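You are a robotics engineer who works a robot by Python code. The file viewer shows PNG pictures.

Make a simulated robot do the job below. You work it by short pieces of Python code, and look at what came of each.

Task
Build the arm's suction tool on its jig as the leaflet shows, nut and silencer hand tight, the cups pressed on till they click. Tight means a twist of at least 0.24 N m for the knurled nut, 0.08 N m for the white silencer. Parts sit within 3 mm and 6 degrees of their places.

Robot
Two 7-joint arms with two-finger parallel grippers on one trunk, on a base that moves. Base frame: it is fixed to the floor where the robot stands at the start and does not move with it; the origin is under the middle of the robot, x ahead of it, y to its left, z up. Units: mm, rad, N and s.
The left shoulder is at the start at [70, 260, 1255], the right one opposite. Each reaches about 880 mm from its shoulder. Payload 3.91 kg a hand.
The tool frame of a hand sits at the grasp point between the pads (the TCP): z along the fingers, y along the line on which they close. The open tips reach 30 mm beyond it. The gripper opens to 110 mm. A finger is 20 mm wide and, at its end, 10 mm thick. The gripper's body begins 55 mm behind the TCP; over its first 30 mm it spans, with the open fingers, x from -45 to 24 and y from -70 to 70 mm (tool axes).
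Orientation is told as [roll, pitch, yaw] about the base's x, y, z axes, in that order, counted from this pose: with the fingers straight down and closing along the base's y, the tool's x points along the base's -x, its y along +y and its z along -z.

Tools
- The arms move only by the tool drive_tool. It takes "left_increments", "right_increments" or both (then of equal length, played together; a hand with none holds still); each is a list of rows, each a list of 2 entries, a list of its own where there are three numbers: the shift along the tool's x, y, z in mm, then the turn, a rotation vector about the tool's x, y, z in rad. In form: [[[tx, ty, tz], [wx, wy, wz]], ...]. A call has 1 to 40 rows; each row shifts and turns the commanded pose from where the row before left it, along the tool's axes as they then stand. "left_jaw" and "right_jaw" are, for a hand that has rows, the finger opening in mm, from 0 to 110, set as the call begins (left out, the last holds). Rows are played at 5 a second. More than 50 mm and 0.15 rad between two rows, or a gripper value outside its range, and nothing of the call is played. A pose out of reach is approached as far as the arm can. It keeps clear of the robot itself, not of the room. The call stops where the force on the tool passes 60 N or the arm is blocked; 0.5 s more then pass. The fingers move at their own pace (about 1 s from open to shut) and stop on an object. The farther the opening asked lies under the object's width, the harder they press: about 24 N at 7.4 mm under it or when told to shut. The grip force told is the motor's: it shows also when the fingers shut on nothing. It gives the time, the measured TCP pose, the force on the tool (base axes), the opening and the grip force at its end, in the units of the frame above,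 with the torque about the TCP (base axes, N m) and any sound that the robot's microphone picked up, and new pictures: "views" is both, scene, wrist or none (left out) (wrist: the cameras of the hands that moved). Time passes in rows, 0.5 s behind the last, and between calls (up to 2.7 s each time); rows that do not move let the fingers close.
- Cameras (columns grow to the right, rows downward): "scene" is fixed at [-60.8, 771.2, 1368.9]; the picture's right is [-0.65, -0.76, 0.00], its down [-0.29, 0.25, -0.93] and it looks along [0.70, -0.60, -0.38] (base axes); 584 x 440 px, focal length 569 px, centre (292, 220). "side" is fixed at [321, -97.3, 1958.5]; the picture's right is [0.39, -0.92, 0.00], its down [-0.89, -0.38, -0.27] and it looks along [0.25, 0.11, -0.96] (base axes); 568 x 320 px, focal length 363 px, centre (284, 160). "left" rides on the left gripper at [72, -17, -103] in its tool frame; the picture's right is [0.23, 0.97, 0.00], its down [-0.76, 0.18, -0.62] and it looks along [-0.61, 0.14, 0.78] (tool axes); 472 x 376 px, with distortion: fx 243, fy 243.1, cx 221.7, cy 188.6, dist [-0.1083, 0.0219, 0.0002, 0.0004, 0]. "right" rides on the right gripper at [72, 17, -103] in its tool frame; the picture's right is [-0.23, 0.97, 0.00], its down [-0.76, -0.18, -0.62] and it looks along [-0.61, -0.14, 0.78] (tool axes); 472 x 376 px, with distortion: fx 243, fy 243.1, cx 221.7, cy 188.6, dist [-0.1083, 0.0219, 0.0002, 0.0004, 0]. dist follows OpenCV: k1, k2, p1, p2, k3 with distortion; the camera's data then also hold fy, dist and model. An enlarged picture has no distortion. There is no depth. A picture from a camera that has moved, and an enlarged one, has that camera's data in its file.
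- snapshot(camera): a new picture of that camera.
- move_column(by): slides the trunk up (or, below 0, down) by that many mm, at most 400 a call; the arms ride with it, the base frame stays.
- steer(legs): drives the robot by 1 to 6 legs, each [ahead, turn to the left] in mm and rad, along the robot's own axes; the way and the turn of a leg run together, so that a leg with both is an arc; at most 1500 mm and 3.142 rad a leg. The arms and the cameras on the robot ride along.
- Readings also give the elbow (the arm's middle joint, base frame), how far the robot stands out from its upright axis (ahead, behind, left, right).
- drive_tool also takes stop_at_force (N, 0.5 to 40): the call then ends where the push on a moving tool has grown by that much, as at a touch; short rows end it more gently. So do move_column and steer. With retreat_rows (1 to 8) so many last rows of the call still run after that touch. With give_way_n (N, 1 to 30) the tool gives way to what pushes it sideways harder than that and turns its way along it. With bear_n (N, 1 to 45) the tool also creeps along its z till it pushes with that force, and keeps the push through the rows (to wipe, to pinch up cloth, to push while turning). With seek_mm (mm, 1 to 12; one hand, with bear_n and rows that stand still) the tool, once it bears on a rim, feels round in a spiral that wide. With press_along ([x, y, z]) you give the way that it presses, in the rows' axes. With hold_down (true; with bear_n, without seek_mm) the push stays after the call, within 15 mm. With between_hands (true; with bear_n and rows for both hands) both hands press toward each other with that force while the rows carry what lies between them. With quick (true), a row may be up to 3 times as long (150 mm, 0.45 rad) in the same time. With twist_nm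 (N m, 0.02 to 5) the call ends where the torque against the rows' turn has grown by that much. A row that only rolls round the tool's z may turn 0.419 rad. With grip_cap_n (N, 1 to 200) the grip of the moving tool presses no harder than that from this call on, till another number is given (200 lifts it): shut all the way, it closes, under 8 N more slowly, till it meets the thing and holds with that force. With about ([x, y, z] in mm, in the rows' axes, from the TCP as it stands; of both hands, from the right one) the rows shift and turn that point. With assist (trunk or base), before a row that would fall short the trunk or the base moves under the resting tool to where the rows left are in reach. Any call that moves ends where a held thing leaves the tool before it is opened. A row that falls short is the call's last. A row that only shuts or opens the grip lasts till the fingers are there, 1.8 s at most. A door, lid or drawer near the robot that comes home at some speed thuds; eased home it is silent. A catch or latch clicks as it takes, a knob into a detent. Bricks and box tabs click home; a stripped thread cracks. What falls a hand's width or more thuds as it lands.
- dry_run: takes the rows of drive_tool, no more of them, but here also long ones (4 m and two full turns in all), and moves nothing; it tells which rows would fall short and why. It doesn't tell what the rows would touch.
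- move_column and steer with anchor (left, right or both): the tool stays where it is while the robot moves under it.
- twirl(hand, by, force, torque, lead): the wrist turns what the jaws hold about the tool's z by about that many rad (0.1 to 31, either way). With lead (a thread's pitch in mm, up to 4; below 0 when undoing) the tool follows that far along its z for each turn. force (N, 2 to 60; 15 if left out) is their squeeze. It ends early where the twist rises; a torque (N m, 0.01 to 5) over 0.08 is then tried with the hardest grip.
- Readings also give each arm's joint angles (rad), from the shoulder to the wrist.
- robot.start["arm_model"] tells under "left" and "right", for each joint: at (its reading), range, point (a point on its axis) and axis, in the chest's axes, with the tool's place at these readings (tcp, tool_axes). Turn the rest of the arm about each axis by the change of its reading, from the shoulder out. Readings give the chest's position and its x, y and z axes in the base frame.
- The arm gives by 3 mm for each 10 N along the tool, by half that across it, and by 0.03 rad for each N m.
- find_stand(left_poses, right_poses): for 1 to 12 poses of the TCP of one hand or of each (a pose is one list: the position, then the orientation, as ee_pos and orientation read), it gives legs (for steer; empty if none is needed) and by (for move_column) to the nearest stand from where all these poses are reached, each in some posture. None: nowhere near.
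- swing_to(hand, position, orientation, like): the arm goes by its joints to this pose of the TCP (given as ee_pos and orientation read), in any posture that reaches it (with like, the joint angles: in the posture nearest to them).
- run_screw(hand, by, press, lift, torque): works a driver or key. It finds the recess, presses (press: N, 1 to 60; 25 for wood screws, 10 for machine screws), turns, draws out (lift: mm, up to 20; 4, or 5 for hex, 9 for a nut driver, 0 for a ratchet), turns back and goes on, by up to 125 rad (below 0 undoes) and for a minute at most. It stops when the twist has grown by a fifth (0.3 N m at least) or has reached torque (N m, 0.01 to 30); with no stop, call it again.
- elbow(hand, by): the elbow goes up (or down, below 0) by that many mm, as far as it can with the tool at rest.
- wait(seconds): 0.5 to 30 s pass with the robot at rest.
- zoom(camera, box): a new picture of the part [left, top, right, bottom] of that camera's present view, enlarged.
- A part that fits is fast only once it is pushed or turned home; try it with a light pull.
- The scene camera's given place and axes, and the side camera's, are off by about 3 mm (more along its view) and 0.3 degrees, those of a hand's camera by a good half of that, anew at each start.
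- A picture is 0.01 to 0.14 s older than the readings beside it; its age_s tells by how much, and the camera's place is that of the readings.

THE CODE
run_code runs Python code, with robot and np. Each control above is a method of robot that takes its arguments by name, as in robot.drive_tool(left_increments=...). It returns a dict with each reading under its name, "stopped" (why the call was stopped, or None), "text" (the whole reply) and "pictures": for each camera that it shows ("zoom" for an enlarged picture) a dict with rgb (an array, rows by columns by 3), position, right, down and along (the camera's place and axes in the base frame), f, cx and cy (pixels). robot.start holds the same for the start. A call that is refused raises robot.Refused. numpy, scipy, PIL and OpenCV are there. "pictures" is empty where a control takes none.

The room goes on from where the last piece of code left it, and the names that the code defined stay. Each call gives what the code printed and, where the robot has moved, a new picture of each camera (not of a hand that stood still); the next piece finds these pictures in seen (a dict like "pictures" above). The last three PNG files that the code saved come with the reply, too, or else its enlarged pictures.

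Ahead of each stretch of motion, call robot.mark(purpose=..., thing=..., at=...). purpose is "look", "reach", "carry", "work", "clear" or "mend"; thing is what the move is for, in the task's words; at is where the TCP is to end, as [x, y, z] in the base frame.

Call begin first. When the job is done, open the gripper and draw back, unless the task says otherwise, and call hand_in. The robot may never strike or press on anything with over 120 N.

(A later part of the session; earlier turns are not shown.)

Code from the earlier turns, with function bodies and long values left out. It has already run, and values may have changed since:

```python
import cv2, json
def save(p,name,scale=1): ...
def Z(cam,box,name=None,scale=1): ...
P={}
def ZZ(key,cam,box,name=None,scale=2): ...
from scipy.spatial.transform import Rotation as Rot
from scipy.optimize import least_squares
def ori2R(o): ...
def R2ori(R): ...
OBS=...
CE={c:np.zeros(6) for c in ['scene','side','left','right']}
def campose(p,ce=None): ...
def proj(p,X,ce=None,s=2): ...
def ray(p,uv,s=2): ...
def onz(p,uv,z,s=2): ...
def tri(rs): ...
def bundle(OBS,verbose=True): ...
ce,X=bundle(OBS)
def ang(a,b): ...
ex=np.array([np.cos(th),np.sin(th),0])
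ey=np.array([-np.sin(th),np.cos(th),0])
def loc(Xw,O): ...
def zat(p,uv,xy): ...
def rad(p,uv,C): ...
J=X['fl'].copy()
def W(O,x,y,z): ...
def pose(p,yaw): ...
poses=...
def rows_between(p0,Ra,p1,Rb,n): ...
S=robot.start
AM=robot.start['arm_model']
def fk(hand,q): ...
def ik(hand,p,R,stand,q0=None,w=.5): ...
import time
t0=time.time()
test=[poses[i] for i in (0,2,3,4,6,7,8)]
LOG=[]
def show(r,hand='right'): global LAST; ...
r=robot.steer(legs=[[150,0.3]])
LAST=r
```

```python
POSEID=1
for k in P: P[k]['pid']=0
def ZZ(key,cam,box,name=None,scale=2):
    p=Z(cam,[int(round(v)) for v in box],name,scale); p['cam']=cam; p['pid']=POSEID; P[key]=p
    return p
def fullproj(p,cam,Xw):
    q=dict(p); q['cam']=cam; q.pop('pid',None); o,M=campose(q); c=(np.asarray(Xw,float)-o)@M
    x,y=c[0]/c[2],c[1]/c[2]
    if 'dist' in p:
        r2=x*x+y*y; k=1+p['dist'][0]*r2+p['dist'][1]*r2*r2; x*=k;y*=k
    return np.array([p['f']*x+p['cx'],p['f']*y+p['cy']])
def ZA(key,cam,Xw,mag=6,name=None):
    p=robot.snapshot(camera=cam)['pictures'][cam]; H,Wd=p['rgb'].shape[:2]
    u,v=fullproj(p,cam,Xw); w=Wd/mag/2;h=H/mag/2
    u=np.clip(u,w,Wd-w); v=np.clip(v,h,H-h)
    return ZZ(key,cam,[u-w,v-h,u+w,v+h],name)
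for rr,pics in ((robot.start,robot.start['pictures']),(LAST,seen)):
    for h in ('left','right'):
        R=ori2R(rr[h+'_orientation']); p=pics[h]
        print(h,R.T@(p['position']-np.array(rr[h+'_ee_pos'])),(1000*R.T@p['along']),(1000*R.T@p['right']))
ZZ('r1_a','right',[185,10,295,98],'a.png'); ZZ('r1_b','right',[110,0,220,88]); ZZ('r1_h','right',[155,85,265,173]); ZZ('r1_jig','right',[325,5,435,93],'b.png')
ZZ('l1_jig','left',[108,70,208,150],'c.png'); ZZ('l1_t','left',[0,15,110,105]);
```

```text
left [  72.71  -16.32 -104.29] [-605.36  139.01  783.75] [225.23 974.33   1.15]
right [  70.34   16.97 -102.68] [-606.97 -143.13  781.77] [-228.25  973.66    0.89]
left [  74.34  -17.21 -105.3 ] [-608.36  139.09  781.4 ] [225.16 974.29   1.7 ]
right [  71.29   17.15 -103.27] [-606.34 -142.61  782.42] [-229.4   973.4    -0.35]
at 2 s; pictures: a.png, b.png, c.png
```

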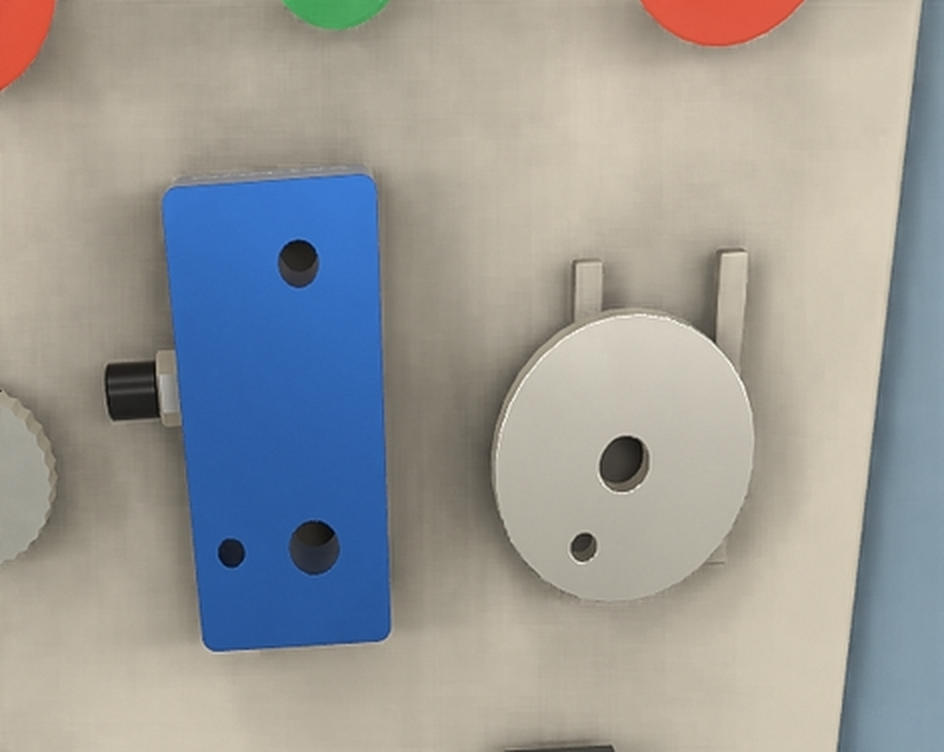

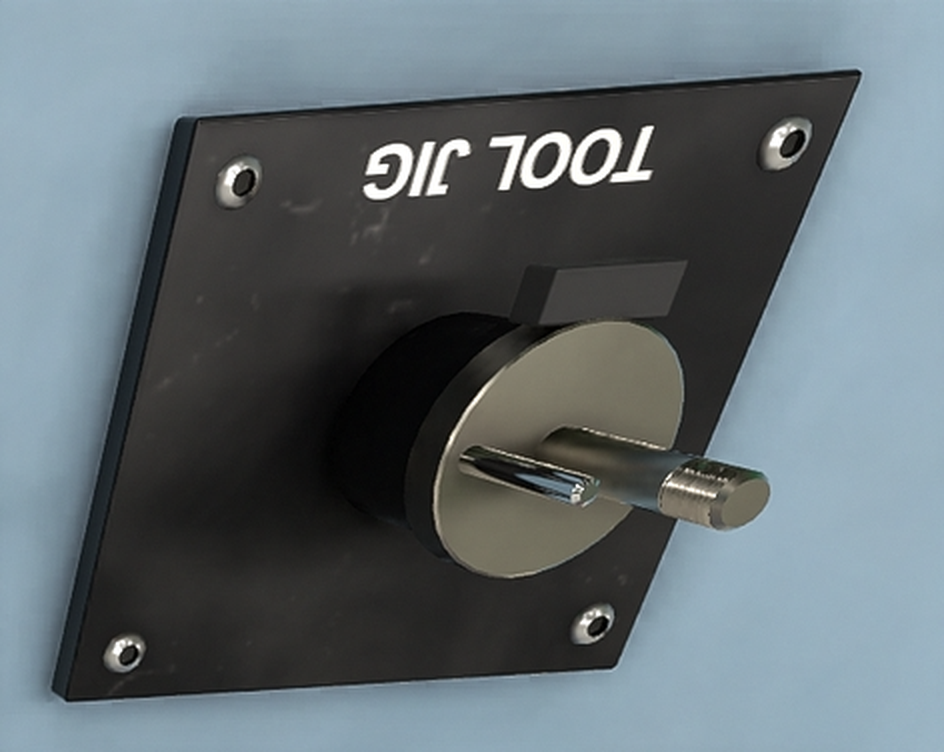

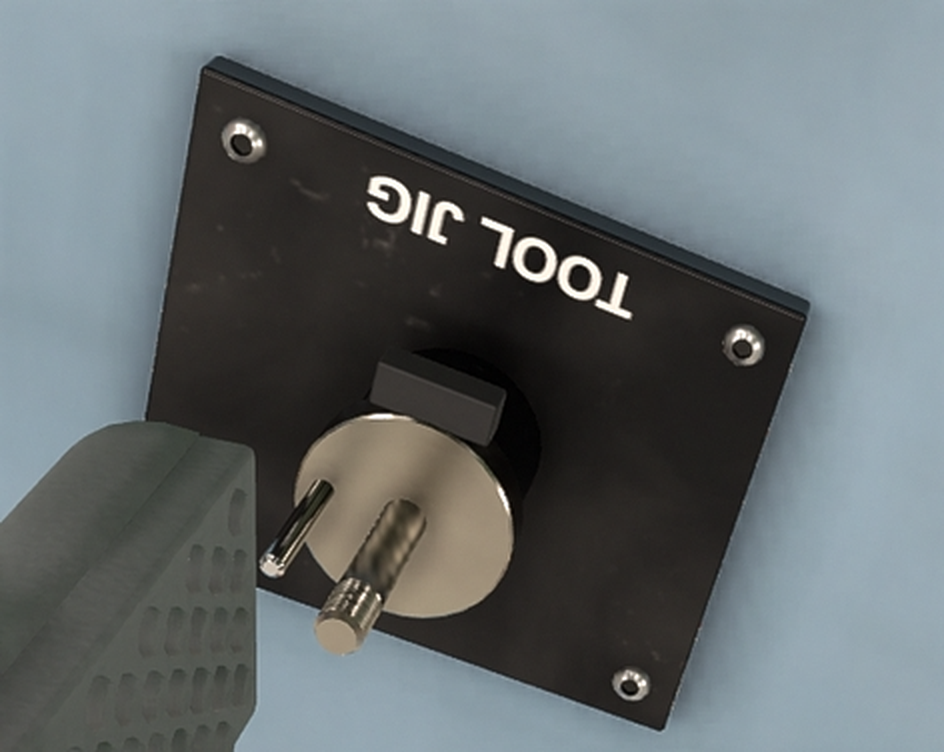

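```python
from scipy.ndimage import map_coordinates, gaussian_filter
def circ(C,r,n=48,R=None):
    a=np.linspace(0,2*np.pi,n,endpoint=False); v=r*np.stack([np.cos(a),np.sin(a),0*a],1)
    return np.asarray(C)+(v if R is None else v@R.T)
def fitcirc(p,C,r,rng=(7,3,2),uv0=None,sel=None,n=60):
    im=gaussian_filter(p['rgb'].astype(float),(0.7,0.7,0)); H,Wd=im.shape[:2]
    c0=proj(p,C,s=1); e=proj(p,circ(C,r,n),s=1)-c0
    c=c0.copy() if uv0 is None else np.array(uv0)/2.; sc=1.
    t=np.roll(e,-1,0)-np.roll(e,1,0); nn=np.stack([t[:,1],-t[:,0]],1); nn/=np.linalg.norm(nn,axis=1)[:,None]
    for g in rng:
        g=min(g,0.8*np.linalg.norm(e,axis=1).min())
        ds=np.arange(-g,g+.01,.1); pts=(c+sc*e)[:,None]+nn[:,None]*ds[None,:,None]
        ok=(pts[...,0].min(1)>1)&(pts[...,1].min(1)>1)&(pts[...,0].max(1)<Wd-1)&(pts[...,1].max(1)<H-1)
        if sel is not None: ok&=sel
        if ok.sum()<n*.3: return None
        v=np.stack([map_coordinates(im[...,k],[pts[...,1]-.5,pts[...,0]-.5],order=3,mode='nearest') for k in range(3)],-1)
        gr=np.linalg.norm(np.gradient(v,axis=1),axis=2); j=gr.argmax(1); d=ds[j]
        A=np.c_[nn,(nn*e).sum(1)][ok]
        s=least_squares(lambda x:A@x-d[ok],np.zeros(3),loss='cauchy',f_scale=.4); c=c+s.x[:2]; sc+=s.x[2]
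    return 2*c,sc*r,(abs(s.fun)<.5).sum()/n,2*(c-c0)
OBS['r1_jig']=dict(sFR=(244,183),sFL=(793,143),sBR=(128,655),sBL=(598,627),cFR=(196,120),cFL=(862,70),cBR=(67,701),cBL=(614,667),stud=(745,503),pin=(588,491),fl=(560,455))
OBS['l1_jig']=dict(sFR=(241,144),sFL=(742,348),sBL=(630,688),cFR=(202,68),cFL=(806,319),cBL=(664,730),stud=(336,636),pin=(271,568),fl=(404,518))
OBS['r1_a']=dict(d0=(624,464),d1=(583,547),b0=(314,547),b1=(231,553),b2=(298,263))
ce,X=bundle(OBS); CE.update(ce)
RAD=dict(d0=28,d1=2.9,b0=5.3,b1=2.9,b2=4,h0=5.3,h1=2.9,nut=5.2,sil=9,r1=19.9,r2=19.9,g1=13.4,g2=13.4,r1h=5,r2h=5,g2h=3,fl=24)
def autoobs(keys,names=None,minq=.6,verbose=True):
    for k in keys:
        OBS.setdefault(k,{})
        for n in (names or RAD):
            f=fitcirc(P[k],X[n],RAD[n],uv0=OBS[k].get(n))
            if f is None: continue
            good=f[2]>minq and abs(f[1]-RAD[n])<max(.45,.02*RAD[n])
            if good: OBS[k][n]=tuple(f[0])
            if verbose and (good or n in OBS[k]): print(k,n,'r %.2f q %.2f'%(f[1],f[2]),f[3],'' if good else 'BAD')
        if not OBS[k]: del OBS[k]
autoobs([k for k in P if k!='tmp'])
ce,X=bundle(OBS); CE.update(ce)
for n in X: print(n,X[n])
```

```text
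rms 0.6939608577687842 max 2.8770913290866384
scene [ 2.76 -0.02  6.53] [-0.03 -0.08  0.06]
side [ 0.79 -0.56  1.42] [ 0.1  -0.   -0.06]
left [0.66 0.26 1.6 ] [-0.4 -0.1  0.2]
right [-0.34  0.6  -0.81] [-0.12  0.36  0.23]
sc_jig d1 r 2.61 q 1.00 [0.62 0.5 ] 
sc_jig fl r 23.84 q 0.57 [-0.27  1.18] BAD
l_jig fl r 23.85 q 0.73 [ 0.83 -0.22] 
r_tray b0 r 5.08 q 1.00 [-0.45  1.34] 
r_tray b1 r 2.56 q 1.00 [-0.12  1.19] 
r_tray h0 r 5.10 q 1.00 [0.97 0.49] 
r_tray h1 r 2.53 q 1.00 [1.01 0.41] 
r_tray nut r 5.19 q 1.00 [0.25 0.92] 
r_tray sil r 8.77 q 1.00 [-0.05  0.98] 
r_tray r1 r 19.91 q 0.97 [-0.09  1.95] 
r_tray r2 r 19.89 q 0.97 [0.62 2.24] 
r_tray g2 r 13.45 q 0.87 [0.66 1.72] 
r_tray r1h r 5.02 q 1.00 [-0.17  1.24] 
r_tray r2h r 5.01 q 1.00 [0.15 1.79] 
r_tray g2h r 2.96 q 1.00 [0.56 1.69] 
sc_t1 d0 r 27.96 q 0.83 [0.17 1.13] 
sc_t1 d1 r 2.69 q 1.00 [0.93 0.83] 
sc_t1 b0 r 5.15 q 1.00 [0.86 0.45] 
sc_t1 b1 r 2.62 q 1.00 [0.5  0.25] 
sc_t1 b2 r 3.75 q 1.00 [0.84 1.28] 
sc_t1 h0 r 5.18 q 1.00 [0.35 0.58] 
sc_t1 h1 r 2.65 q 1.00 [0.55 0.34] 
sc_t1 nut r 5.13 q 1.00 [0.67 1.34] 
sc_t1 r1 r 19.93 q 0.90 [-0.26 -0.74] 
sc_t1 g1 r 13.37 q 0.87 [-0.53 -1.19] 
sc_t1 r1h r 5.00 q 1.00 [0.69 1.01] 
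sc_t2 d0 r 27.95 q 0.73 [0.12 1.65] 
sc_t2 d1 r 2.70 q 1.00 [1.08 1.5 ] 
sc_t2 b0 r 5.14 q 1.00 [0.56 0.85] 
sc_t2 b1 r 2.64 q 1.00 [0.73 0.35] 
sc_t2 h0 r 5.17 q 1.00 [0.49 0.67] 
sc_t2 h1 r 2.62 q 1.00 [0.48 0.49] 
sc_t3 b1 r 2.59 q 0.90 [0.76 0.24] 
sc_t3 b2 r 3.77 q 1.00 [0.91 1.34] 
sc_t3 nut r 5.13 q 1.00 [0.53 1.37] 
sc_t3 sil r 9.09 q 0.78 [1.08 0.56] 
sc_t3 r1 r 19.94 q 0.85 [-0.46 -0.33] 
sc_t3 r2 r 19.84 q 0.92 [-0.36 -1.99] 
sc_t3 g1 r 13.38 q 0.87 [-0.68 -0.88] 
sc_t3 g2 r 13.38 q 0.90 [-0.37 -0.73] 
sc_t3 r1h r 5.00 q 1.00 [0.62 1.48] 
sc_t3 r2h r 4.98 q 1.00 [-0.13  0.78] 
sd_t1 d0 r 27.79 q 0.88 [0.36 1.54] 
sd_t1 d1 r 2.69 q 1.00 [0.43 0.72] 
sd_t1 b0 r 5.20 q 1.00 [0.87 0.67] 
sd_t1 b1 r 2.58 q 1.00 [0.83 0.48] 
sd_t1 b2 r 3.78 q 1.00 [0.79 0.9 ] 
sd_t1 nut r 5.17 q 1.00 [0.51 0.91] 
sd_t1 sil r 8.81 q 0.98 [0.84 1.3 ] 
sd_t1 r1 r 19.88 q 0.78 [-0.03  0.1 ] 
sd_t1 r2 r 19.88 q 0.85 [-0.05  0.03] 
sd_t1 g1 r 13.36 q 0.68 [-0.17 -0.02] 
sd_t1 g2 r 13.43 q 0.72 [-0.34  0.6 ] 
sd_t1 r1h r 4.93 q 1.00 [-0.18  0.63] 
sd_t1 r2h r 4.93 q 1.00 [0.11 0.54] 
sd_t1 g2h r 2.92 q 1.00 [0.21 0.71] 
sd_t2 d1 r 2.77 q 1.00 [0.8  0.66] 
sd_t2 h0 r 5.33 q 0.85 [0.07 0.54] 
sd_t2 h1 r 2.79 q 0.92 [0.32 0.67] 
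sd_jig fl r 23.92 q 0.73 [ 0.19 -0.77] 
l_t1 d0 r 27.83 q 0.83 [ 0.48 -0.21] 
l_t1 d1 r 2.78 q 1.00 [0.48 0.38] 
l_t1 h1 r 2.55 q 0.75 [5.21 1.29] 
l_t1 r1 r 19.98 q 0.68 [1.09 1.12] 
l_t1 r1h r 5.02 q 1.00 [1.46 0.45] 
l_t2 g2 r 13.46 q 0.98 [-0.01  1.4 ] 
l_t2 r2h r 4.97 q 0.70 [0.6  0.35] 
l_t2 g2h r 3.07 q 1.00 [0.23 1.08] 
r_jig fl r 23.93 q 0.70 [-2.27  1.55] 
r1_a d0 r 27.66 q 0.95 [0.22 0.16] 
r1_a d1 r 2.87 q 1.00 [0.6  0.32] 
r1_a b0 r 5.36 q 1.00 [0.83 0.71] 
r1_a b1 r 2.87 q 1.00 [1.46 0.69] 
r1_a b2 r 4.00 q 1.00 [0.94 1.32] 
r1_b b0 r 5.35 q 1.00 [0.9 0.5] 
r1_b b1 r 2.85 q 1.00 [1.37 0.53] 
r1_b b2 r 4.00 q 1.00 [0.95 0.96] 
r1_b nut r 5.26 q 1.00 [3.05 0.24] 
r1_b sil r 8.72 q 0.88 [ 3.07 -0.58] 
r1_b r2 r 19.84 q 0.67 [3.07 3.56] 
r1_b g2 r 13.40 q 0.88 [5.01 3.25] 
r1_b r2h r 5.08 q 1.00 [3.07 3.11] 
r1_b g2h r 3.09 q 1.00 [5.05 3.08] 
r1_h h0 r 5.31 q 0.88 [ 2.91 -0.87] 
r1_h h1 r 2.80 q 0.78 [ 3.85 -1.27] 
r1_jig fl r 23.61 q 0.45 [-2.4   2.42] BAD
l1_jig fl r 23.87 q 0.73 [-0.61  0.59] 
l1_t d0 r 27.77 q 0.88 [0.19 0.63] 
l1_t d1 r 2.80 q 1.00 [-0.12  0.78] 
l1_t b0 r 5.25 q 1.00 [-0.19  1.09] 
l1_t b1 r 2.74 q 1.00 [-0.11  1.25] 
l1_t b2 r 3.88 q 1.00 [0.88 0.98] 
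l1_t r1 r 19.87 q 0.97 [0.96 2.38] 
l1_t g1 r 13.41 q 0.97 [1.3  2.75] 
l1_t r1h r 5.05 q 1.00 [1.35 1.45] 
rms 0.6774143170255136 max 2.8977950428035504
scene [ 3.86 -0.19  6.84] [-0.05 -0.11  0.04]
side [ 1.07 -0.92  2.29] [ 0.06 -0.02 -0.1 ]
left [ 0.9  -0.33  1.44] [-0.4  -0.14  0.21]
right [-0.48  0.99 -1.4 ] [-0.04  0.33  0.2 ]
b0 [ 663.6  -160.01  856.1 ]
b1 [ 665.9  -177.79  856.04]
b2 [ 612.26 -166.7   855.81]
cBL [656.13 185.42 834.48]
cBR [673.98  48.21 834.39]
cFL [539.02 170.11 835.21]
cFR [557.06  33.03 834.01]
d0 [644.59 -94.45 846.12]
d1 [ 661.43 -100.56  846.28]
fl [606.41 109.11 885.77]
g1 [ 561.48 -162.98  864.75]
g2 [ 579.64 -301.76  864.11]
g2h [ 579.66 -301.79  858.2 ]
h0 [ 773.46 -170.76  848.52]
h1 [ 775.77 -188.42  848.49]
nBL [807.22 -85.38 866.97]
nBR [ 828.61 -244.37  865.83]
nFL [718.57 -97.16 866.46]
nFR [ 739.26 -255.38  865.54]
nut [ 657.79 -234.14  846.93]
pin [608.64  91.1  925.32]
r1 [552.54 -93.83 864.93]
r1h [552.53 -93.83 858.97]
r2 [ 570.65 -232.5   864.4 ]
r2h [ 570.63 -232.52  858.46]
sBL [646.72 172.69 838.86]
sBR [661.5   58.03 837.85]
sFL [551.57 160.33 838.59]
sFR [566.6   45.63 837.88]
sil [ 663.95 -295.67  881.21]
stud [606.15 108.68 942.55]
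tFL [508.95 -53.99 825.29]
tFR [ 546.87 -350.59  827.93]
at 2 s; pictures: none, as the robot has not moved
```

```python
OBS['l_t1'].pop('h1',None)
PE={}
_MC={}
def baseM(p):
    if '_M' not in p:
        M=np.array([p['right'],p['down'],p['along']],float).T; u,s,vt=np.linalg.svd(M); p['_M']=u@vt
    return p['_M']
def campose(p,ce=None):
    M=baseM(p); src=CE if ce is None else ce
    e=src[p['cam']]+src.get((p['cam'],p.get('pid')),0)
    return np.array(p['position'])+M@e[:3], M@cv2.Rodrigues(e[3:].copy())[0]
LEVEL=[['nBL','nBR','nFL','nFR'],['sBL','sBR','sFL','sFR'],['cBL','cBR','cFL','cFR'],['r1','r2','g1','g2'],['r1h','r2h','g2h'],['b0','b1','b2'],['d0','d1'],['h0','h1']]
DIST=[('nBL','nBR',160),('nFL','nFR',160),('nFL','nBL',90),('nFR','nBR',90),('r1','g2',210),('r1h','g2h',210)]
SAMEXY=[('fl','stud'),('r1','r1h'),('r2','r2h'),('g2','g2h')]
EXTRA=[]
def bundle(OBS,verbose=True):
    cnt={}
    for k in OBS:
        for n in OBS[k]: cnt.setdefault(n,set()).add((P[k]['cam'],P[k]['pid'] if P[k]['cam'] in('left','right') else 0))
    names=sorted(n for n in cnt if len(cnt[n])>1)
    X0={n:tri([ray(P[k],OBS[k][n]) for k in OBS if n in OBS[k]]) for n in names}
    cams=['scene','side','left','right']+sorted({(P[k]['cam'],P[k]['pid']) for k in OBS if P[k]['cam'] in('left','right')})
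    nc=6*len(cams); sc=np.array([1,1,1,1e-3,1e-3,1e-3])
    def unpack(x): return {c:x[6*i:6*i+6]*sc for i,c in enumerate(cams)},{n:x[nc+3*i:nc+3+3*i] for i,n in enumerate(names)}
    def res(x):
        ce,X=unpack(x); r=[]
        for k in OBS:
            ns=[n for n in OBS[k] if n in X]
            if ns: r.append(((proj(P[k],np.array([X[n] for n in ns]),ce)-np.array([OBS[k][n] for n in ns]))/np.array([1.0 if isinstance(OBS[k][n][0],int) else .5 for n in ns])[:,None]).ravel())
        for c in cams:
            s=np.array([.6,.6,.6,.0015,.0015,.0015]) if isinstance(c,tuple) else np.array([2,2,4,.004,.004,.004])*(1 if c in('scene','side') else .6)
            r.append(ce[c]/s)
        for g in LEVEL:
            z=np.array([X[n][2] for n in g if n in X])
            if len(z): r.append((z-z.mean())/.15)
        r.append([(np.linalg.norm(X[a]-X[b])-d)/.4 for a,b,d in DIST if a in X and b in X])
        for a,b in SAMEXY:
            if a in X and b in X: r.append((X[a]-X[b])[:2]/.1)
        for f in EXTRA: r.append(np.atleast_1d(f(ce,X)))
        return np.concatenate(r)
    x0=np.concatenate([CE.get(c,np.zeros(6))/sc for c in cams]+[X0[n] for n in names])
    sol=least_squares(res,x0,loss='soft_l1',f_scale=2,max_nfev=25); ce,Xn=unpack(sol.x)
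    if verbose:
        print('rms',np.sqrt(np.mean(sol.fun**2)),'max',abs(sol.fun).max())
        for c in cams: print(c,ce[c][:3],np.degrees(ce[c][3:]))
        sd=np.sqrt(np.diag(np.linalg.inv(sol.jac.T@sol.jac))); print('sd stud',sd[nc+3*names.index('stud'):][:3])
    CE.update(ce); X.update(Xn)
t0=time.time(); bundle(OBS); print(time.time()-t0)
for n in X: print(n,X[n])
for a,b in [('stud','pin'),('cFL','cFR'),('sBL','sBR'),('sFL','sBL'),('d0','d1'),('b0','b1'),('b0','b2'),('h0','h1'),('nFL','nFR'),('nBL','nBR'),('nFL','nBL'),('r1','g2'),('r1','r2'),('tFL','tFR')]: print(a,b,np.array(ang(X[a],X[b])))
```

```text
rms 0.6303235743511979 max 3.109331725771824
scene [1.57 2.25 5.25] [-0.    0.02 -0.19]
side [ 0.35 -1.17  1.4 ] [-0.01  0.08 -0.1 ]
left [0.02 0.54 1.14] [-0.13 -0.09  0.14]
right [-0.21  0.56 -2.01] [-0.02  0.06  0.11]
('left', 0) [-0.43 -0.06 -0.02] [-0.06 -0.03 -0.  ]
('left', 1) [0.44 0.2  0.09] [ 0.01 -0.    0.05]
('right', 0) [-0.31 -0.11 -0.39] [-0.02  0.04  0.05]
('right', 1) [0.25 0.25 0.26] [ 0.01 -0.01 -0.01]
sd stud [1.14 0.98 1.36]
1.243983268737793
b0 [ 663.45 -161.7   855.08]
b1 [ 665.73 -179.51  855.1 ]
b2 [ 611.96 -168.36  855.  ]
cBL [656.26 184.42 832.2 ]
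cBR [674.09  46.91 832.4 ]
cFL [539.06 169.16 832.56]
cFR [556.77  31.7  832.41]
d0 [644.46 -96.05 844.87]
d1 [ 661.34 -102.18  844.98]
fl [606.39 108.04 883.78]
g1 [ 561.14 -164.72  863.99]
g2 [ 579.08 -303.52  864.01]
g2h [ 579.09 -303.54  858.08]
h0 [ 773.64 -172.66  847.26]
h1 [ 775.97 -190.54  847.26]
nBL [807.81 -87.19 865.09]
nBR [ 828.61 -246.1   865.03]
nFL [718.65 -98.69 865.08]
nFR [ 739.13 -257.21  864.97]
nut [ 657.5  -236.01  846.26]
pin [608.7   90.17 923.64]
r1 [552.18 -95.37 863.96]
r1h [552.16 -95.38 857.99]
r2 [ 570.13 -234.18  863.98]
r2h [ 570.13 -234.2   858.08]
sBL [646.94 171.73 836.24]
sBR [661.47  56.65 836.16]
sFL [551.53 159.3  836.21]
sFR [566.38  44.32 836.2 ]
sil [ 663.62 -297.56  880.87]
stud [606.36 107.93 940.78]
tFL [508.29 -55.54 824.71]
tFR [ 545.97 -352.12  828.25]
stud pin [-82.52  17.91]
cFL cFR [-82.66 138.6 ]
sBL sBR [-82.8 116. ]
sFL sBL [ 7.42 96.22]
d0 d1 [-19.97  17.96]
b0 b1 [-82.69  17.96]
b0 b2 [-172.62   51.92]
h0 h1 [-82.56  18.04]
nFL nFR [-82.64 159.84]
nBL nBR [-82.54 160.26]
nFL nBL [ 7.35 89.89]
r1 g2 [-82.63 209.88]
r1 r2 [-82.63 139.97]
tFL tFR [-82.76 298.97]
at 2 s; pictures: none, as the robot has not moved
```

```python
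def yawR(deg): return ori2R([0,0,np.radians(deg)])
CMD=dict(p=np.array(LAST['right_ee_pos']),R=ori2R([0.0018,0.0005,0.302]),yaw=np.degrees(0.302))
READ={0:robot.start,1:LAST}
def smoothpath(pts,rad=30):
    pts=[np.array(p,float) for p in pts]; out=[pts[0]]
    rads=rad if hasattr(rad,'__len__') else [rad]*len(pts)
    for i in range(1,len(pts)-1):
        a,b,c=pts[i-1:i+2]; la,lc=np.linalg.norm(b-a),np.linalg.norm(c-b)
        ra=min(rads[i-1],la*(.95 if i==1 else .5)); rc=min(rads[i-1],lc*(.95 if i==len(pts)-2 else .5))
        A=b+(a-b)/la*ra; C=b+(c-b)/lc*rc
        for t in np.linspace(0,1,12): out.append((1-t)**2*A+2*t*(1-t)*b+t*t*C)
    out.append(pts[-1]); return np.array(out)
def plan(way,yaw=None,step=36,rad=30,turn=(0,1),tilt=None,nmin=2):
    path=smoothpath([CMD['p']]+list(way),rad); s=np.r_[0,np.cumsum(np.linalg.norm(np.diff(path,axis=0),axis=1))]+np.arange(len(path))*1e-9
    y0=CMD['yaw']; y1=y0 if yaw is None else yaw
    t0=Rot.from_matrix(CMD['R']@yawR(y0).T).as_rotvec(); t1=np.zeros(3) if tilt is None else np.array(tilt,float)
    n=max(nmin,int(np.ceil(s[-1]/step)))
    while True:
        w=np.minimum(1,np.minimum(np.arange(n)+.8,np.arange(n)[::-1]+.6)/2.5); f=np.cumsum(w)/w.sum()
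        rows=[];pp=CMD['p'];Rp=CMD['R']
        for u in f:
            pi=np.array([np.interp(u*s[-1],s,path[:,k]) for k in range(3)]); g=np.clip((u-turn[0])/(turn[1]-turn[0]),0,1)
            Ri=Rot.from_rotvec(t0+(t1-t0)*g).as_matrix()@yawR(y0+(y1-y0)*g)
            rows.append([(Rp.T@(pi-pp)).tolist(),Rot.from_matrix(Rp.T@Ri).as_rotvec().tolist()]); pp=pi;Rp=Ri
        if max(np.linalg.norm(r[0]) for r in rows)<=step*1.001 and max(np.linalg.norm(r[1]) for r in rows)<=.145: break
        n+=1
    return rows,dict(p=pp,R=Rp,yaw=y1)
def after(r):
    global POSEID
    POSEID+=1; READ[POSEID]=r; show(r); return r
def go(way,yaw=None,jaw=None,step=36,rad=30,turn=(0,1),tilt=None,nmin=2,check=True,tail=0,**kw):
    rows,end=plan(way,yaw,step,rad,turn,tilt,nmin); rows+= [[[0,0,0],[0,0,0]]]*tail
    if check:
        d=robot.dry_run(right_increments=rows)
        if 'every row is in reach' not in d['text']: raise RuntimeError(d['text'])
    if jaw is not None: kw['right_jaw']=jaw
    r=robot.drive_tool(right_increments=rows,**kw); CMD.update(end)
    print(len(rows),'rows; cmd',CMD['p'],round(CMD['yaw'],2)); return after(r)
def still(n=1,jaw=None,**kw):
    if jaw is not None: kw['right_jaw']=jaw
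    return after(robot.drive_tool(right_increments=[[[0,0,0],[0,0,0]]]*n,**kw))
def mark(purpose,thing,at): robot.mark(purpose=purpose,thing=thing,at=[round(float(v),1) for v in at])
tgt=W(X['d0'],0,0,915)
mark('reach','spacer disc',W(X['d0'],0,0,867))
r=go([W(X['d0'],0,0,1000),tgt],yaw=160,jaw=68,rad=80,turn=(0,.95))
```

```text
21 rows; cmd [644.46 -96.05 915.  ] 160
t 6.7 stopped: None
 pos [643.6 -94.4 915.5] ori deg [ -0.29  -0.17 159.97] F [-0.1, 0.1, -0.6] T [-0.02, 0.04, 0.02] gap 68.2 grip 0.1
 q [1.756, 0.623, -2.169, 2.087, -1.065, -0.099, 0.475] chest [147.7, 22.6, 1254.3]
   right joints allow a turn about the tool's z of : [2.443, -3.491]
at 7 s; pictures: scene, right, side
```

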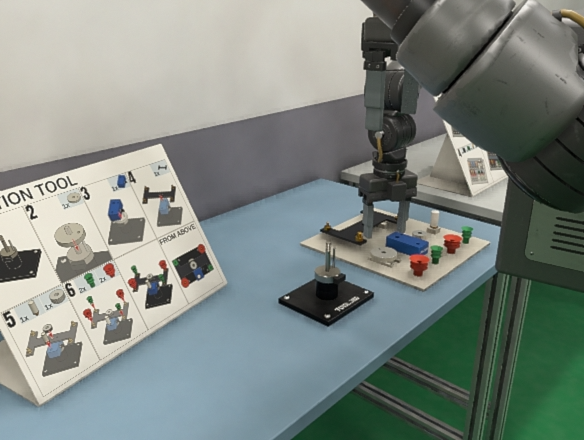

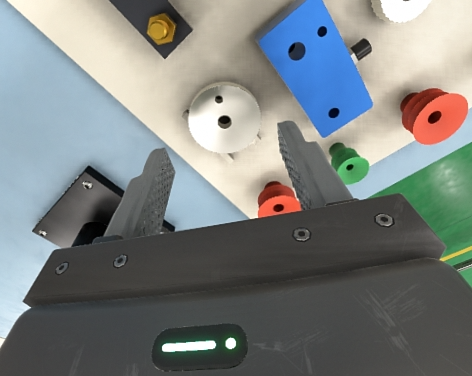

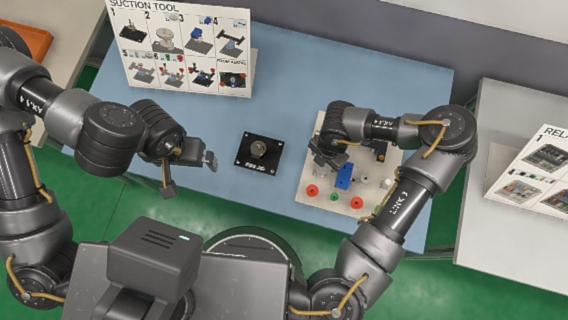

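```python
ZZ('r2_a','right',[135,60,325,212],'a.png'); ZZ('r2_b','right',[250,0,430,143]); ZZ('r2_c','right',[320,70,472,191]); ZZ('r2_j','right',[20,155,130,245],'c.png')
ZZ('sc2','scene',[345,195,442,268],'b.png')
RAD.update(d0=27.8,d1=2.8,b1=2.8,h1=2.8,b2=3.9,sil=8.9)
autoobs(['r2_a','r2_b','r2_c'],names=['d0','d1','b0','b1','b2','r1h','r2','r2h','g1'])
def camintool():
    out=[]
    for pid in READ:
        ks=[k for k in P if P[k]['cam']=='right' and P[k]['pid']==pid]
        if not ks: continue
        p=P[ks[0]]; rr=READ[pid]; R=ori2R(rr['right_orientation'])
        out.append(np.r_[R.T@(p['position']-np.array(rr['right_ee_pos'])),1000*Rot.from_matrix(R.T@baseM(p)).as_rotvec()])
    return np.array(out)
print(camintool())
bundle(OBS)
for n in ['d0','d1','b0','stud']: print(n,X[n])
```

```text
r2_a d0 r 27.88 q 0.68 [9.71 0.87] 
r2_a d1 r 2.98 q 1.00 [9.74 1.14] 
r2_a r1h r 5.11 q 0.77 [9.74 1.95] 
r2_b b0 r 5.45 q 1.00 [12.69 -1.14] 
r2_b b1 r 2.93 q 1.00 [13.59 -1.89] 
r2_b b2 r 3.98 q 1.00 [11.79  0.06] 
r2_b r2h r 5.11 q 0.68 [13.89 -0.28] 
r2_c b2 r 3.99 q 1.00 [13.62  0.39] 
r2_c r2 r 20.05 q 0.93 [17.49 -0.02] 
r2_c r2h r 5.14 q 1.00 [16.27 -0.14] 
r2_c g1 r 13.44 q 0.68 [14.53  0.04] 
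[[  70.34   16.97 -102.68 -477.57 -604.15 1724.15]
 [  71.29   17.15 -103.27 -477.79 -602.84 1725.87]
 [  74.23   17.97 -104.01 -477.36 -603.32 1724.26]]
rms 0.6267837636776913 max 3.089964825515267
scene [1.67 1.76 5.51] [-0.02  0.04 -0.19]
side [ 1.1  -0.91  1.34] [-0.01  0.07 -0.08]
left [-0.53  0.54  0.96] [-0.11 -0.09  0.16]
right [-0.87  0.39 -1.8 ] [0.01 0.04 0.15]
('left', 0) [-0.51 -0.08  0.03] [-0.06 -0.03 -0.  ]
('left', 1) [0.35 0.22 0.03] [ 0.02 -0.    0.06]
('right', 0) [-0.3  -0.02 -0.51] [-0.03  0.05  0.03]
('right', 1) [0.28 0.31 0.01] [-0.01 -0.01 -0.02]
('right', 2) [-0.18 -0.18  0.36] [ 0.04 -0.03  0.04]
sd stud [0.52 0.5  1.18]
d0 [644.34 -96.73 844.78]
d1 [ 661.19 -102.83  844.93]
b0 [ 663.3  -162.39  854.99]
stud [606.35 107.27 940.75]
at 7 s; pictures: a.png, c.png, b.png
```

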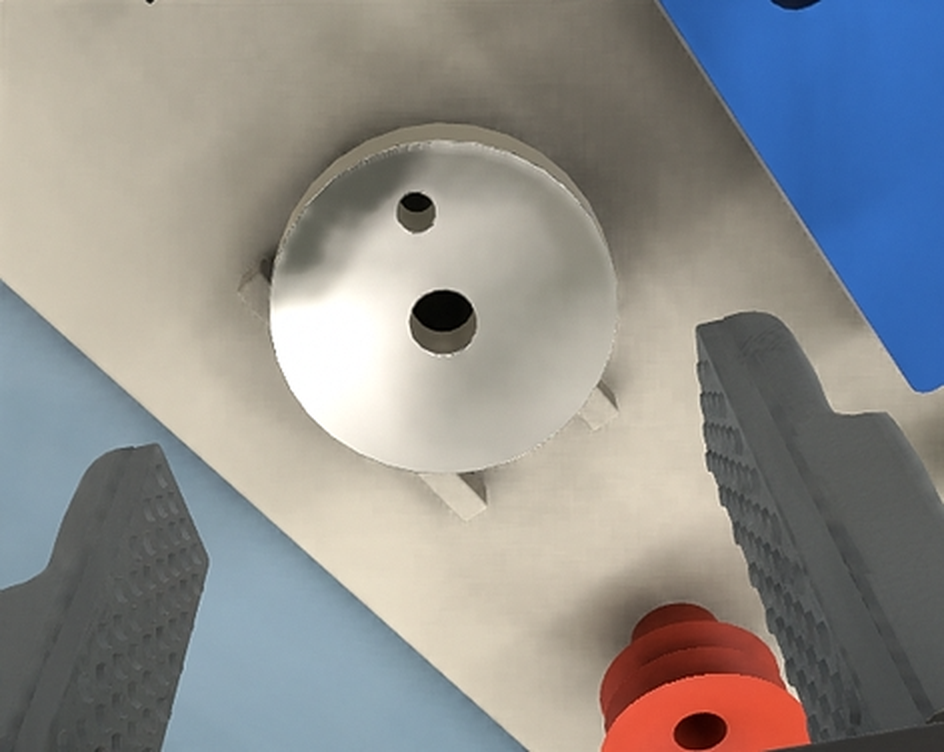

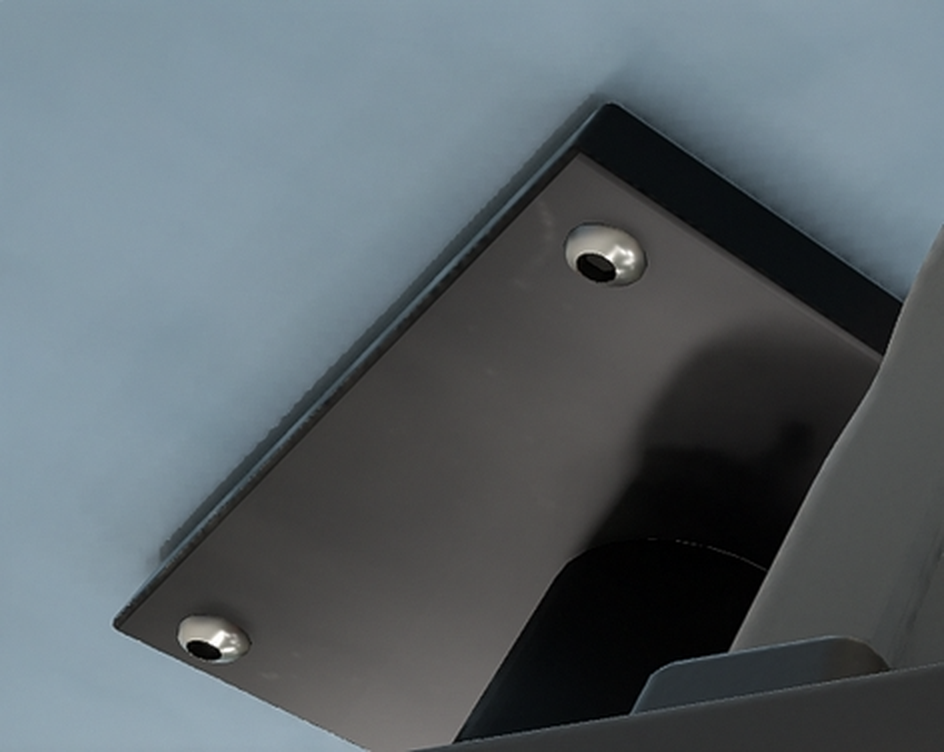

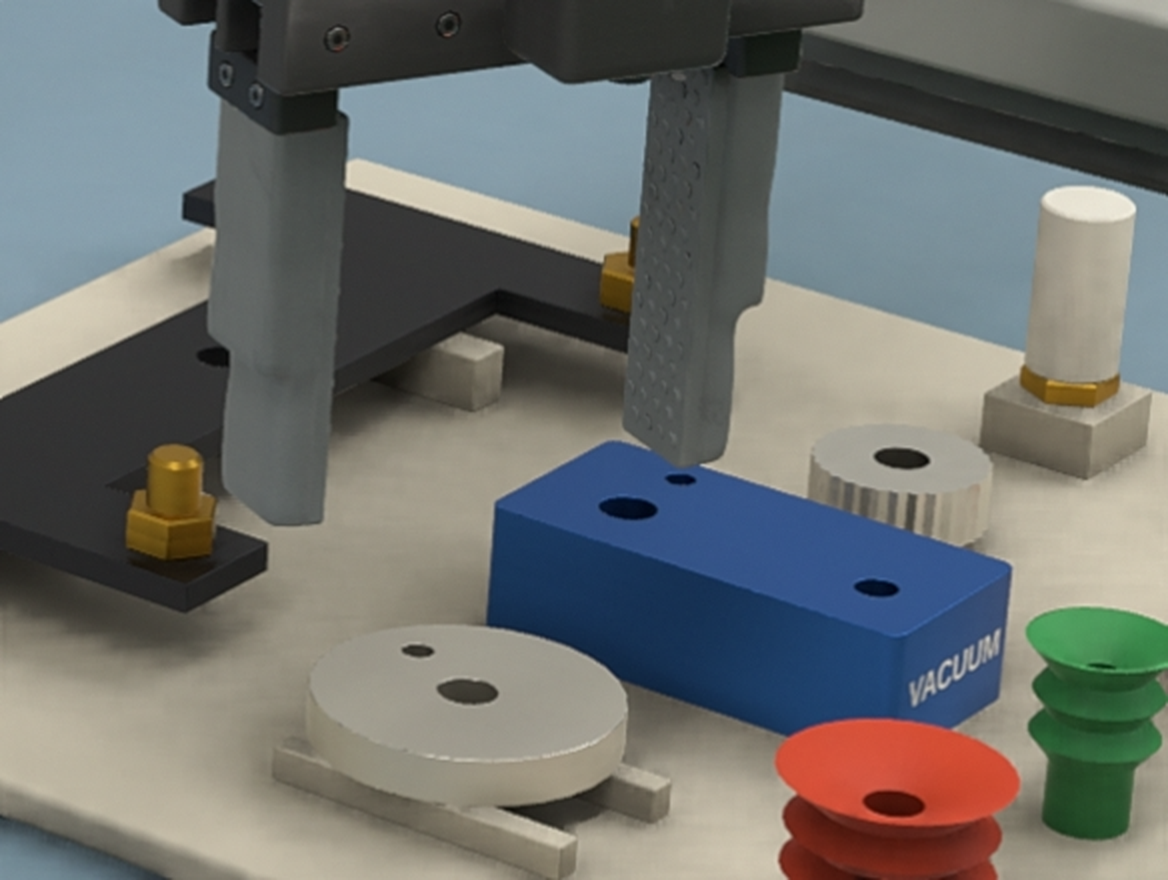

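```python
OBS['r2_j']=dict(sBR=(596,268),sBL=(203,650)); bundle(OBS,False)
def tri2(*a):
    rs=[ray(P[k],uv) for k,uv in a]; x=tri(rs); return x,[round(float(np.linalg.norm(np.cross(x-o,d))),2) for o,d in rs]
# rotation camera->tool: mean over readings, with the fitted mount error
def RCT():
    c=camintool(); return Rot.from_rotvec(c[:,3:].mean(0)/1000).as_matrix()@Rot.from_rotvec(CE['right'][3:]).as_matrix()
o,M=campose(P['r2_a']); Rt=M@RCT().T; print('tool ori',np.degrees(R2ori(Rt)))
for a in [((697,325),(623,426)),((708,466),(679,466)),((210,560),(323,522))]:
    x,e=tri2(('r2_a',a[0]),('sc2',a[1])); print(x,e,'tool frame rel cam',Rt.T@(x-o))
for zt in (133,134,135,136):
    pts=[]
    for uv in [(697,325),(708,466),(160,443),(210,560)]:
        d=Rt.T@ray(P['r2_a'],uv)[1]; pts.append(d*zt/d[2])
    pts=np.array(pts); print(zt,pts[:,:2].ravel(),pts.mean(0),'gap',pts[:2,1].mean()-pts[2:,1].mean())
c=camintool(); print('cam in tool by readings',c[:,:3].mean(0)+RCT()@CE['right'][:3])
print('disc rel cam',Rt.T@(X['d0']-o), X['d0'],X['stud'])
```

```text
tool ori [ -0.27  -0.12 159.95]
[ 642.38 -132.04  886.73] [0.03, 0.03] tool frame rel cam [-63.48  18.88 133.67]
[ 623.88 -124.85  887.18] [0.0, 0.0] tool frame rel cam [-83.32  18.47 133.27]
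[648.32 -59.75 886.9 ] [0.01, 0.01] tool frame rel cam [-82.68 -51.07 133.87]
133 [-63.14  18.76 -83.16  18.43 -63.21 -50.67 -82.15 -50.72] [-72.91 -16.05 133.  ] gap 69.29347303286116
134 [-63.62  18.9  -83.78  18.57 -63.68 -51.05 -82.77 -51.1 ] [-73.46 -16.17 134.  ] gap 69.81447658949924
135 [-64.09  19.04 -84.41  18.71 -64.16 -51.43 -83.39 -51.49] [-74.01 -16.29 135.  ] gap 70.33548014613727
136 [-64.57  19.18 -85.03  18.85 -64.64 -51.81 -84.   -51.87] [-74.56 -16.41 136.  ] gap 70.85648370277532
cam in tool by readings [  72.97   16.63 -104.9 ]
disc rel cam [-73.64 -14.78 175.81] [644.36 -96.72 844.77] [606.37 107.29 940.78]
at 7 s; pictures: none, as the robot has not moved
```

```python
RC=RCT(); TIPC=RC.T@np.array([-73.2,-16.15,133.6])   # tip midpoint in (true) camera axes
def tippose(p=None):
    if p is None:
        p=dict(robot.snapshot(camera='right')['pictures']['right']); p['cam']='right'; p['pid']=POSEID
    o,M=campose(p); return o+M@TIPC, M@RC.T
def sync(tip=None,R=None):
    # from here on CMD holds the believed true pose of the finger-tip midpoint +30 mm (the TCP)
    if tip is None: tip,R=tippose()
    y=np.degrees(R2ori(R)[2]); y+=360*round((CMD['yaw']-y)/360)
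    CMD.update(p=tip-30*R[:,2],R=R,yaw=y); print('tip',tip,'ori',np.degrees(R2ori(R)))
sync()
tgt=W(X['d0'],0,0,867.0)
mark('reach','spacer disc',tgt)
r=go([tgt],yaw=160.1,step=20)
print(tippose()[0])
r=still(1,jaw=0)
print(tippose()[0])
ZZ('r3_a','right',[135,80,325,232],'a.png'); ZZ('sc3','scene',[345,205,442,278],'b.png');
```

```text
tip [645.26 -95.8  886.99] ori [ -0.27  -0.12 159.95]
4 rows; cmd [644.36 -96.72 867.  ] 160.1
t 8.0 stopped: None
 pos [644.5 -96.8 865.6] ori deg [  0.29   0.06 159.97] F [0.4, 1.1, 0.4] T [0.01, 0.03, -0.01] gap 68.2 grip 0.1
 q [1.613, 0.613, -2.143, 2.004, -1.058, -0.188, 0.415] chest [147.4, 23.3, 1254.4]
   right joints allow a turn about the tool's z of : [2.618, -3.491]
[644.53 -96.2  838.27]
t 9.0 stopped: None
 pos [644.8 -96.7 865.6] ori deg [  0.34   0.06 160.37] F [0.1, 0.2, 0.0] T [-0.01, 0.03, 0.02] gap 55.0 grip 24.0
 q [1.613, 0.613, -2.143, 2.002, -1.058, -0.187, 0.407] chest [147.3, 23.5, 1254.4]
   left_mean force : [-0.02, -0.04, 0.08]
   right_mean force : [-0.09, 0.13, 0.07]
   right joints allow a turn about the tool's z of : [2.618, -3.491]
[643.89 -97.85 836.75]
at 9 s; pictures: scene, right, side, a.png, b.png
```

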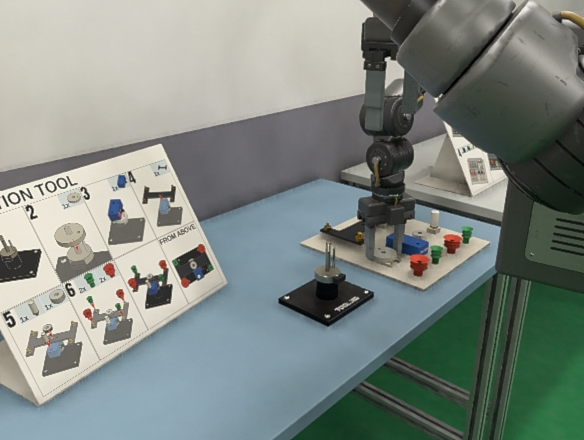

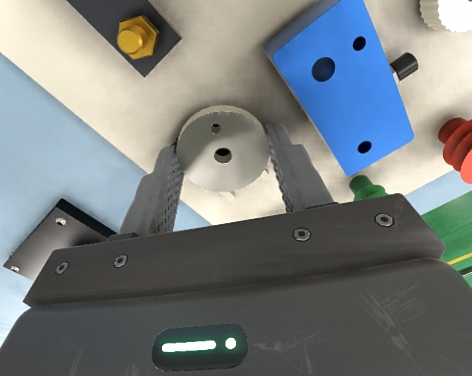

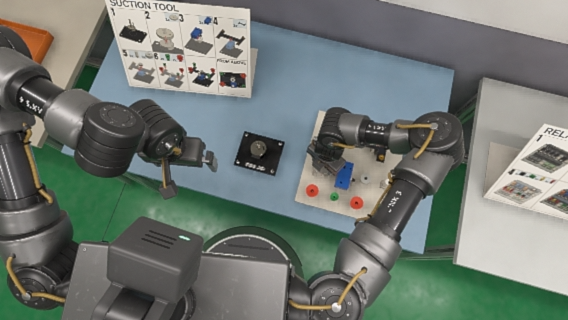

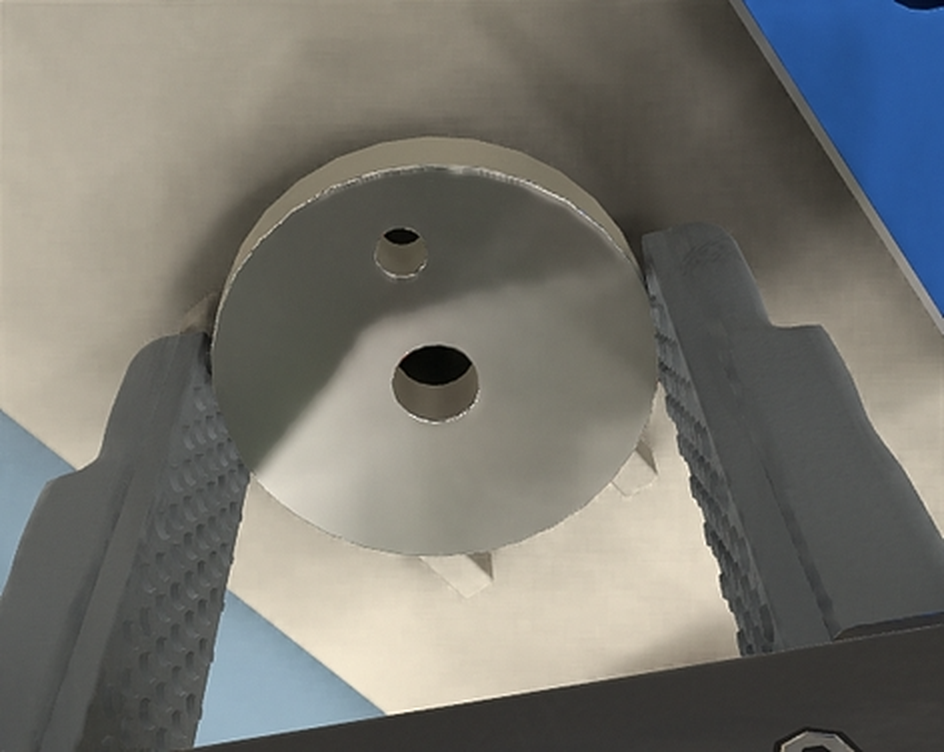

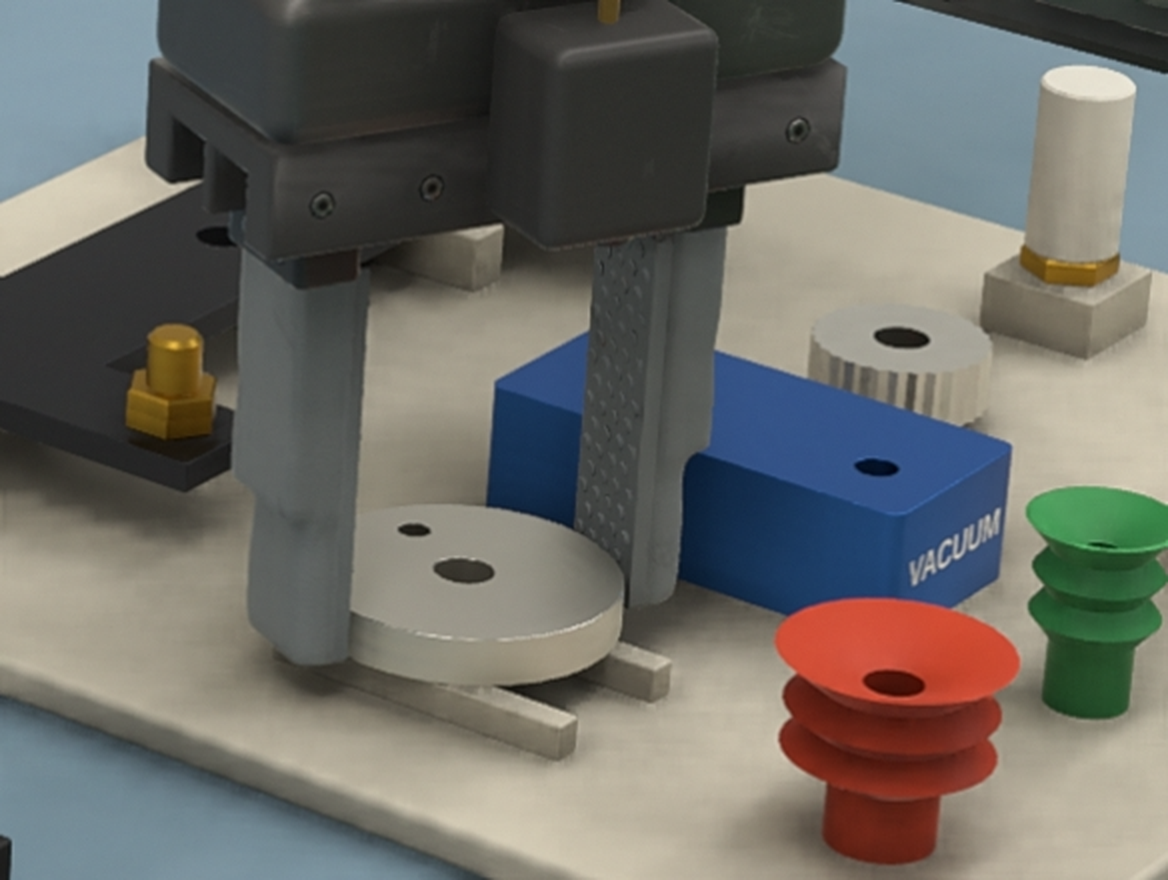

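```python
ZZ('r3_b','right',[270,10,472,185])
autoobs(['r3_b'],names=['b0','b1','b2'])
def pnp(keys,verbose=True):
    key=('right',P[keys[0]]['pid']); sc=np.array([1,1,1,1e-3,1e-3,1e-3]); Rr=ori2R(READ[key[1]]['right_orientation'])
    def res(x):
        ce=dict(CE); ce[key]=x*sc; r=[x/np.array([.7,.7,.7,1.2,1.2,1.2])]
        for k in keys:
            ns=list(OBS.get(k,{}))
            if ns: r.append(((proj(P[k],np.array([X[n] for n in ns]),ce)-np.array([OBS[k][n] for n in ns]))/.8).ravel())
        r.append(Rot.from_matrix(campose(P[keys[0]],ce)[1]@RC.T@Rr.T).as_rotvec()/.0015)
        return np.concatenate(r)
    s=least_squares(res,np.zeros(6)); CE[key]=s.x*sc
    tip,R=tippose(P[keys[0]]); rr=READ[key[1]]
    if verbose: print('pnp',s.x,'max res %.1f'%abs(s.fun[6:]).max(),'tip',tip,'ori',np.degrees(R2ori(R)),'tip-reading',tip-(np.array(rr['right_ee_pos'])+30*Rr[:,2]))
    return tip,R
tip,R=pnp(['r3_b'])
def fc(k,C,r,uv0=None,**kw):
    f=fitcirc(P[k],C,r,uv0=uv0,**kw); print('  ',k,f[0],'r %.2f q %.2f'%f[1:3]); return (k,f[0])
a,e=tri2(fc('r3_a',X['d0'],5.4,(436,384)),fc('sc3',X['d0'],5.3,(463,570))); print(a,e,R.T@(a-tip))
b,e=tri2(fc('r3_a',X['d1'],2.9,(401,253)),fc('sc3',X['d1'],2.8,(414,529))); print(b,e,R.T@(b-tip),ang(a,b))
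HA,HB=R.T@(a-tip),R.T@(b-tip); RG=R.copy()
pnp(['r2_a','r2_b','r2_c','r2_j']);
```

```text
r3_b b0 r 5.40 q 1.00 [12.99 -1.84] 
r3_b b1 r 2.91 q 1.00 [13.48 -1.89] 
r3_b b2 r 3.97 q 1.00 [11.27 -2.29] 
pnp [-1.45  0.08 -0.11 -0.84 -1.05  1.06] max res 1.0 tip [644.65 -96.46 836.95] ori [  0.33   0.14 160.45] tip-reading [-0.12  0.42  1.34]
   r3_a [435.8  383.91] r 5.41 q 0.93
   sc3 [464.25 570.87] r 5.24 q 0.97
[644.63 -96.23 844.93] [0.05, 0.05] [-0.08 -0.16 -7.99]
   r3_a [401.13 254.24] r 3.06 q 0.65
   sc3 [414.38 530.2 ] r 2.76 q 1.00
[ 661.44 -102.21  845.04] [0.08, 0.08] [17.76 -0.15 -8.06] (np.float64(-19.574079314115732), np.float64(17.836761014280786))
pnp [-0.2  -0.31  0.4   0.27 -0.21  0.97] max res 0.8 tip [645.27 -95.81 886.96] ori [ -0.27  -0.15 159.95] tip-reading [ 1.7  -1.58  1.46]
at 9 s; pictures: 063_zoom.png
```

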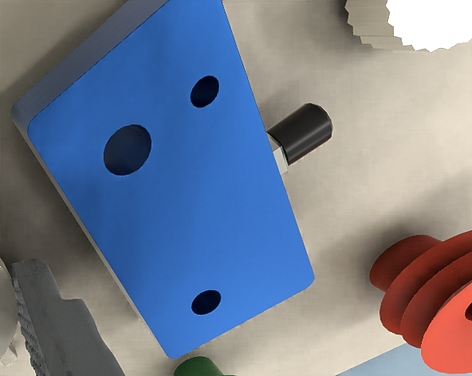

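```python
sync(tip,R)
tgt=W(X['stud'],0,0,976)
mark('carry','spacer disc',W(X['stud'],0,0,915))
r=go([W(X['d0'],0,0,995),W(X['stud'],0,0,1000),tgt],yaw=97.4,rad=[90,40],turn=(.08,.9),step=30)
ZZ('r4_a','right',[105,60,345,251],'a.png'); ZZ('sc4','scene',[282,205,379,278],'b.png'); ZZ('l4','left',[98,90,178,154],'c.png');
```

```text
tip [644.65 -96.46 836.95] ori [  0.33   0.14 160.45]
13 rows; cmd [606.37 107.29 976.  ] 97.4
t 12.1 stopped: None
 pos [604.7 108.4 976. ] ori deg [ 0.06  0.17 97.35] F [0.2, 1.2, 0.2] T [-0.03, 0.01, 0.01] gap 55.0 grip 23.8
 q [1.798, 0.11, -1.955, 1.847, -1.169, 0.124, 1.894] chest [148.0, 22.2, 1255.2]
   right joints allow a turn about the tool's z of : [1.047, -5.061]
at 12 s; pictures: scene, right, side, a.png, b.png, c.png
```

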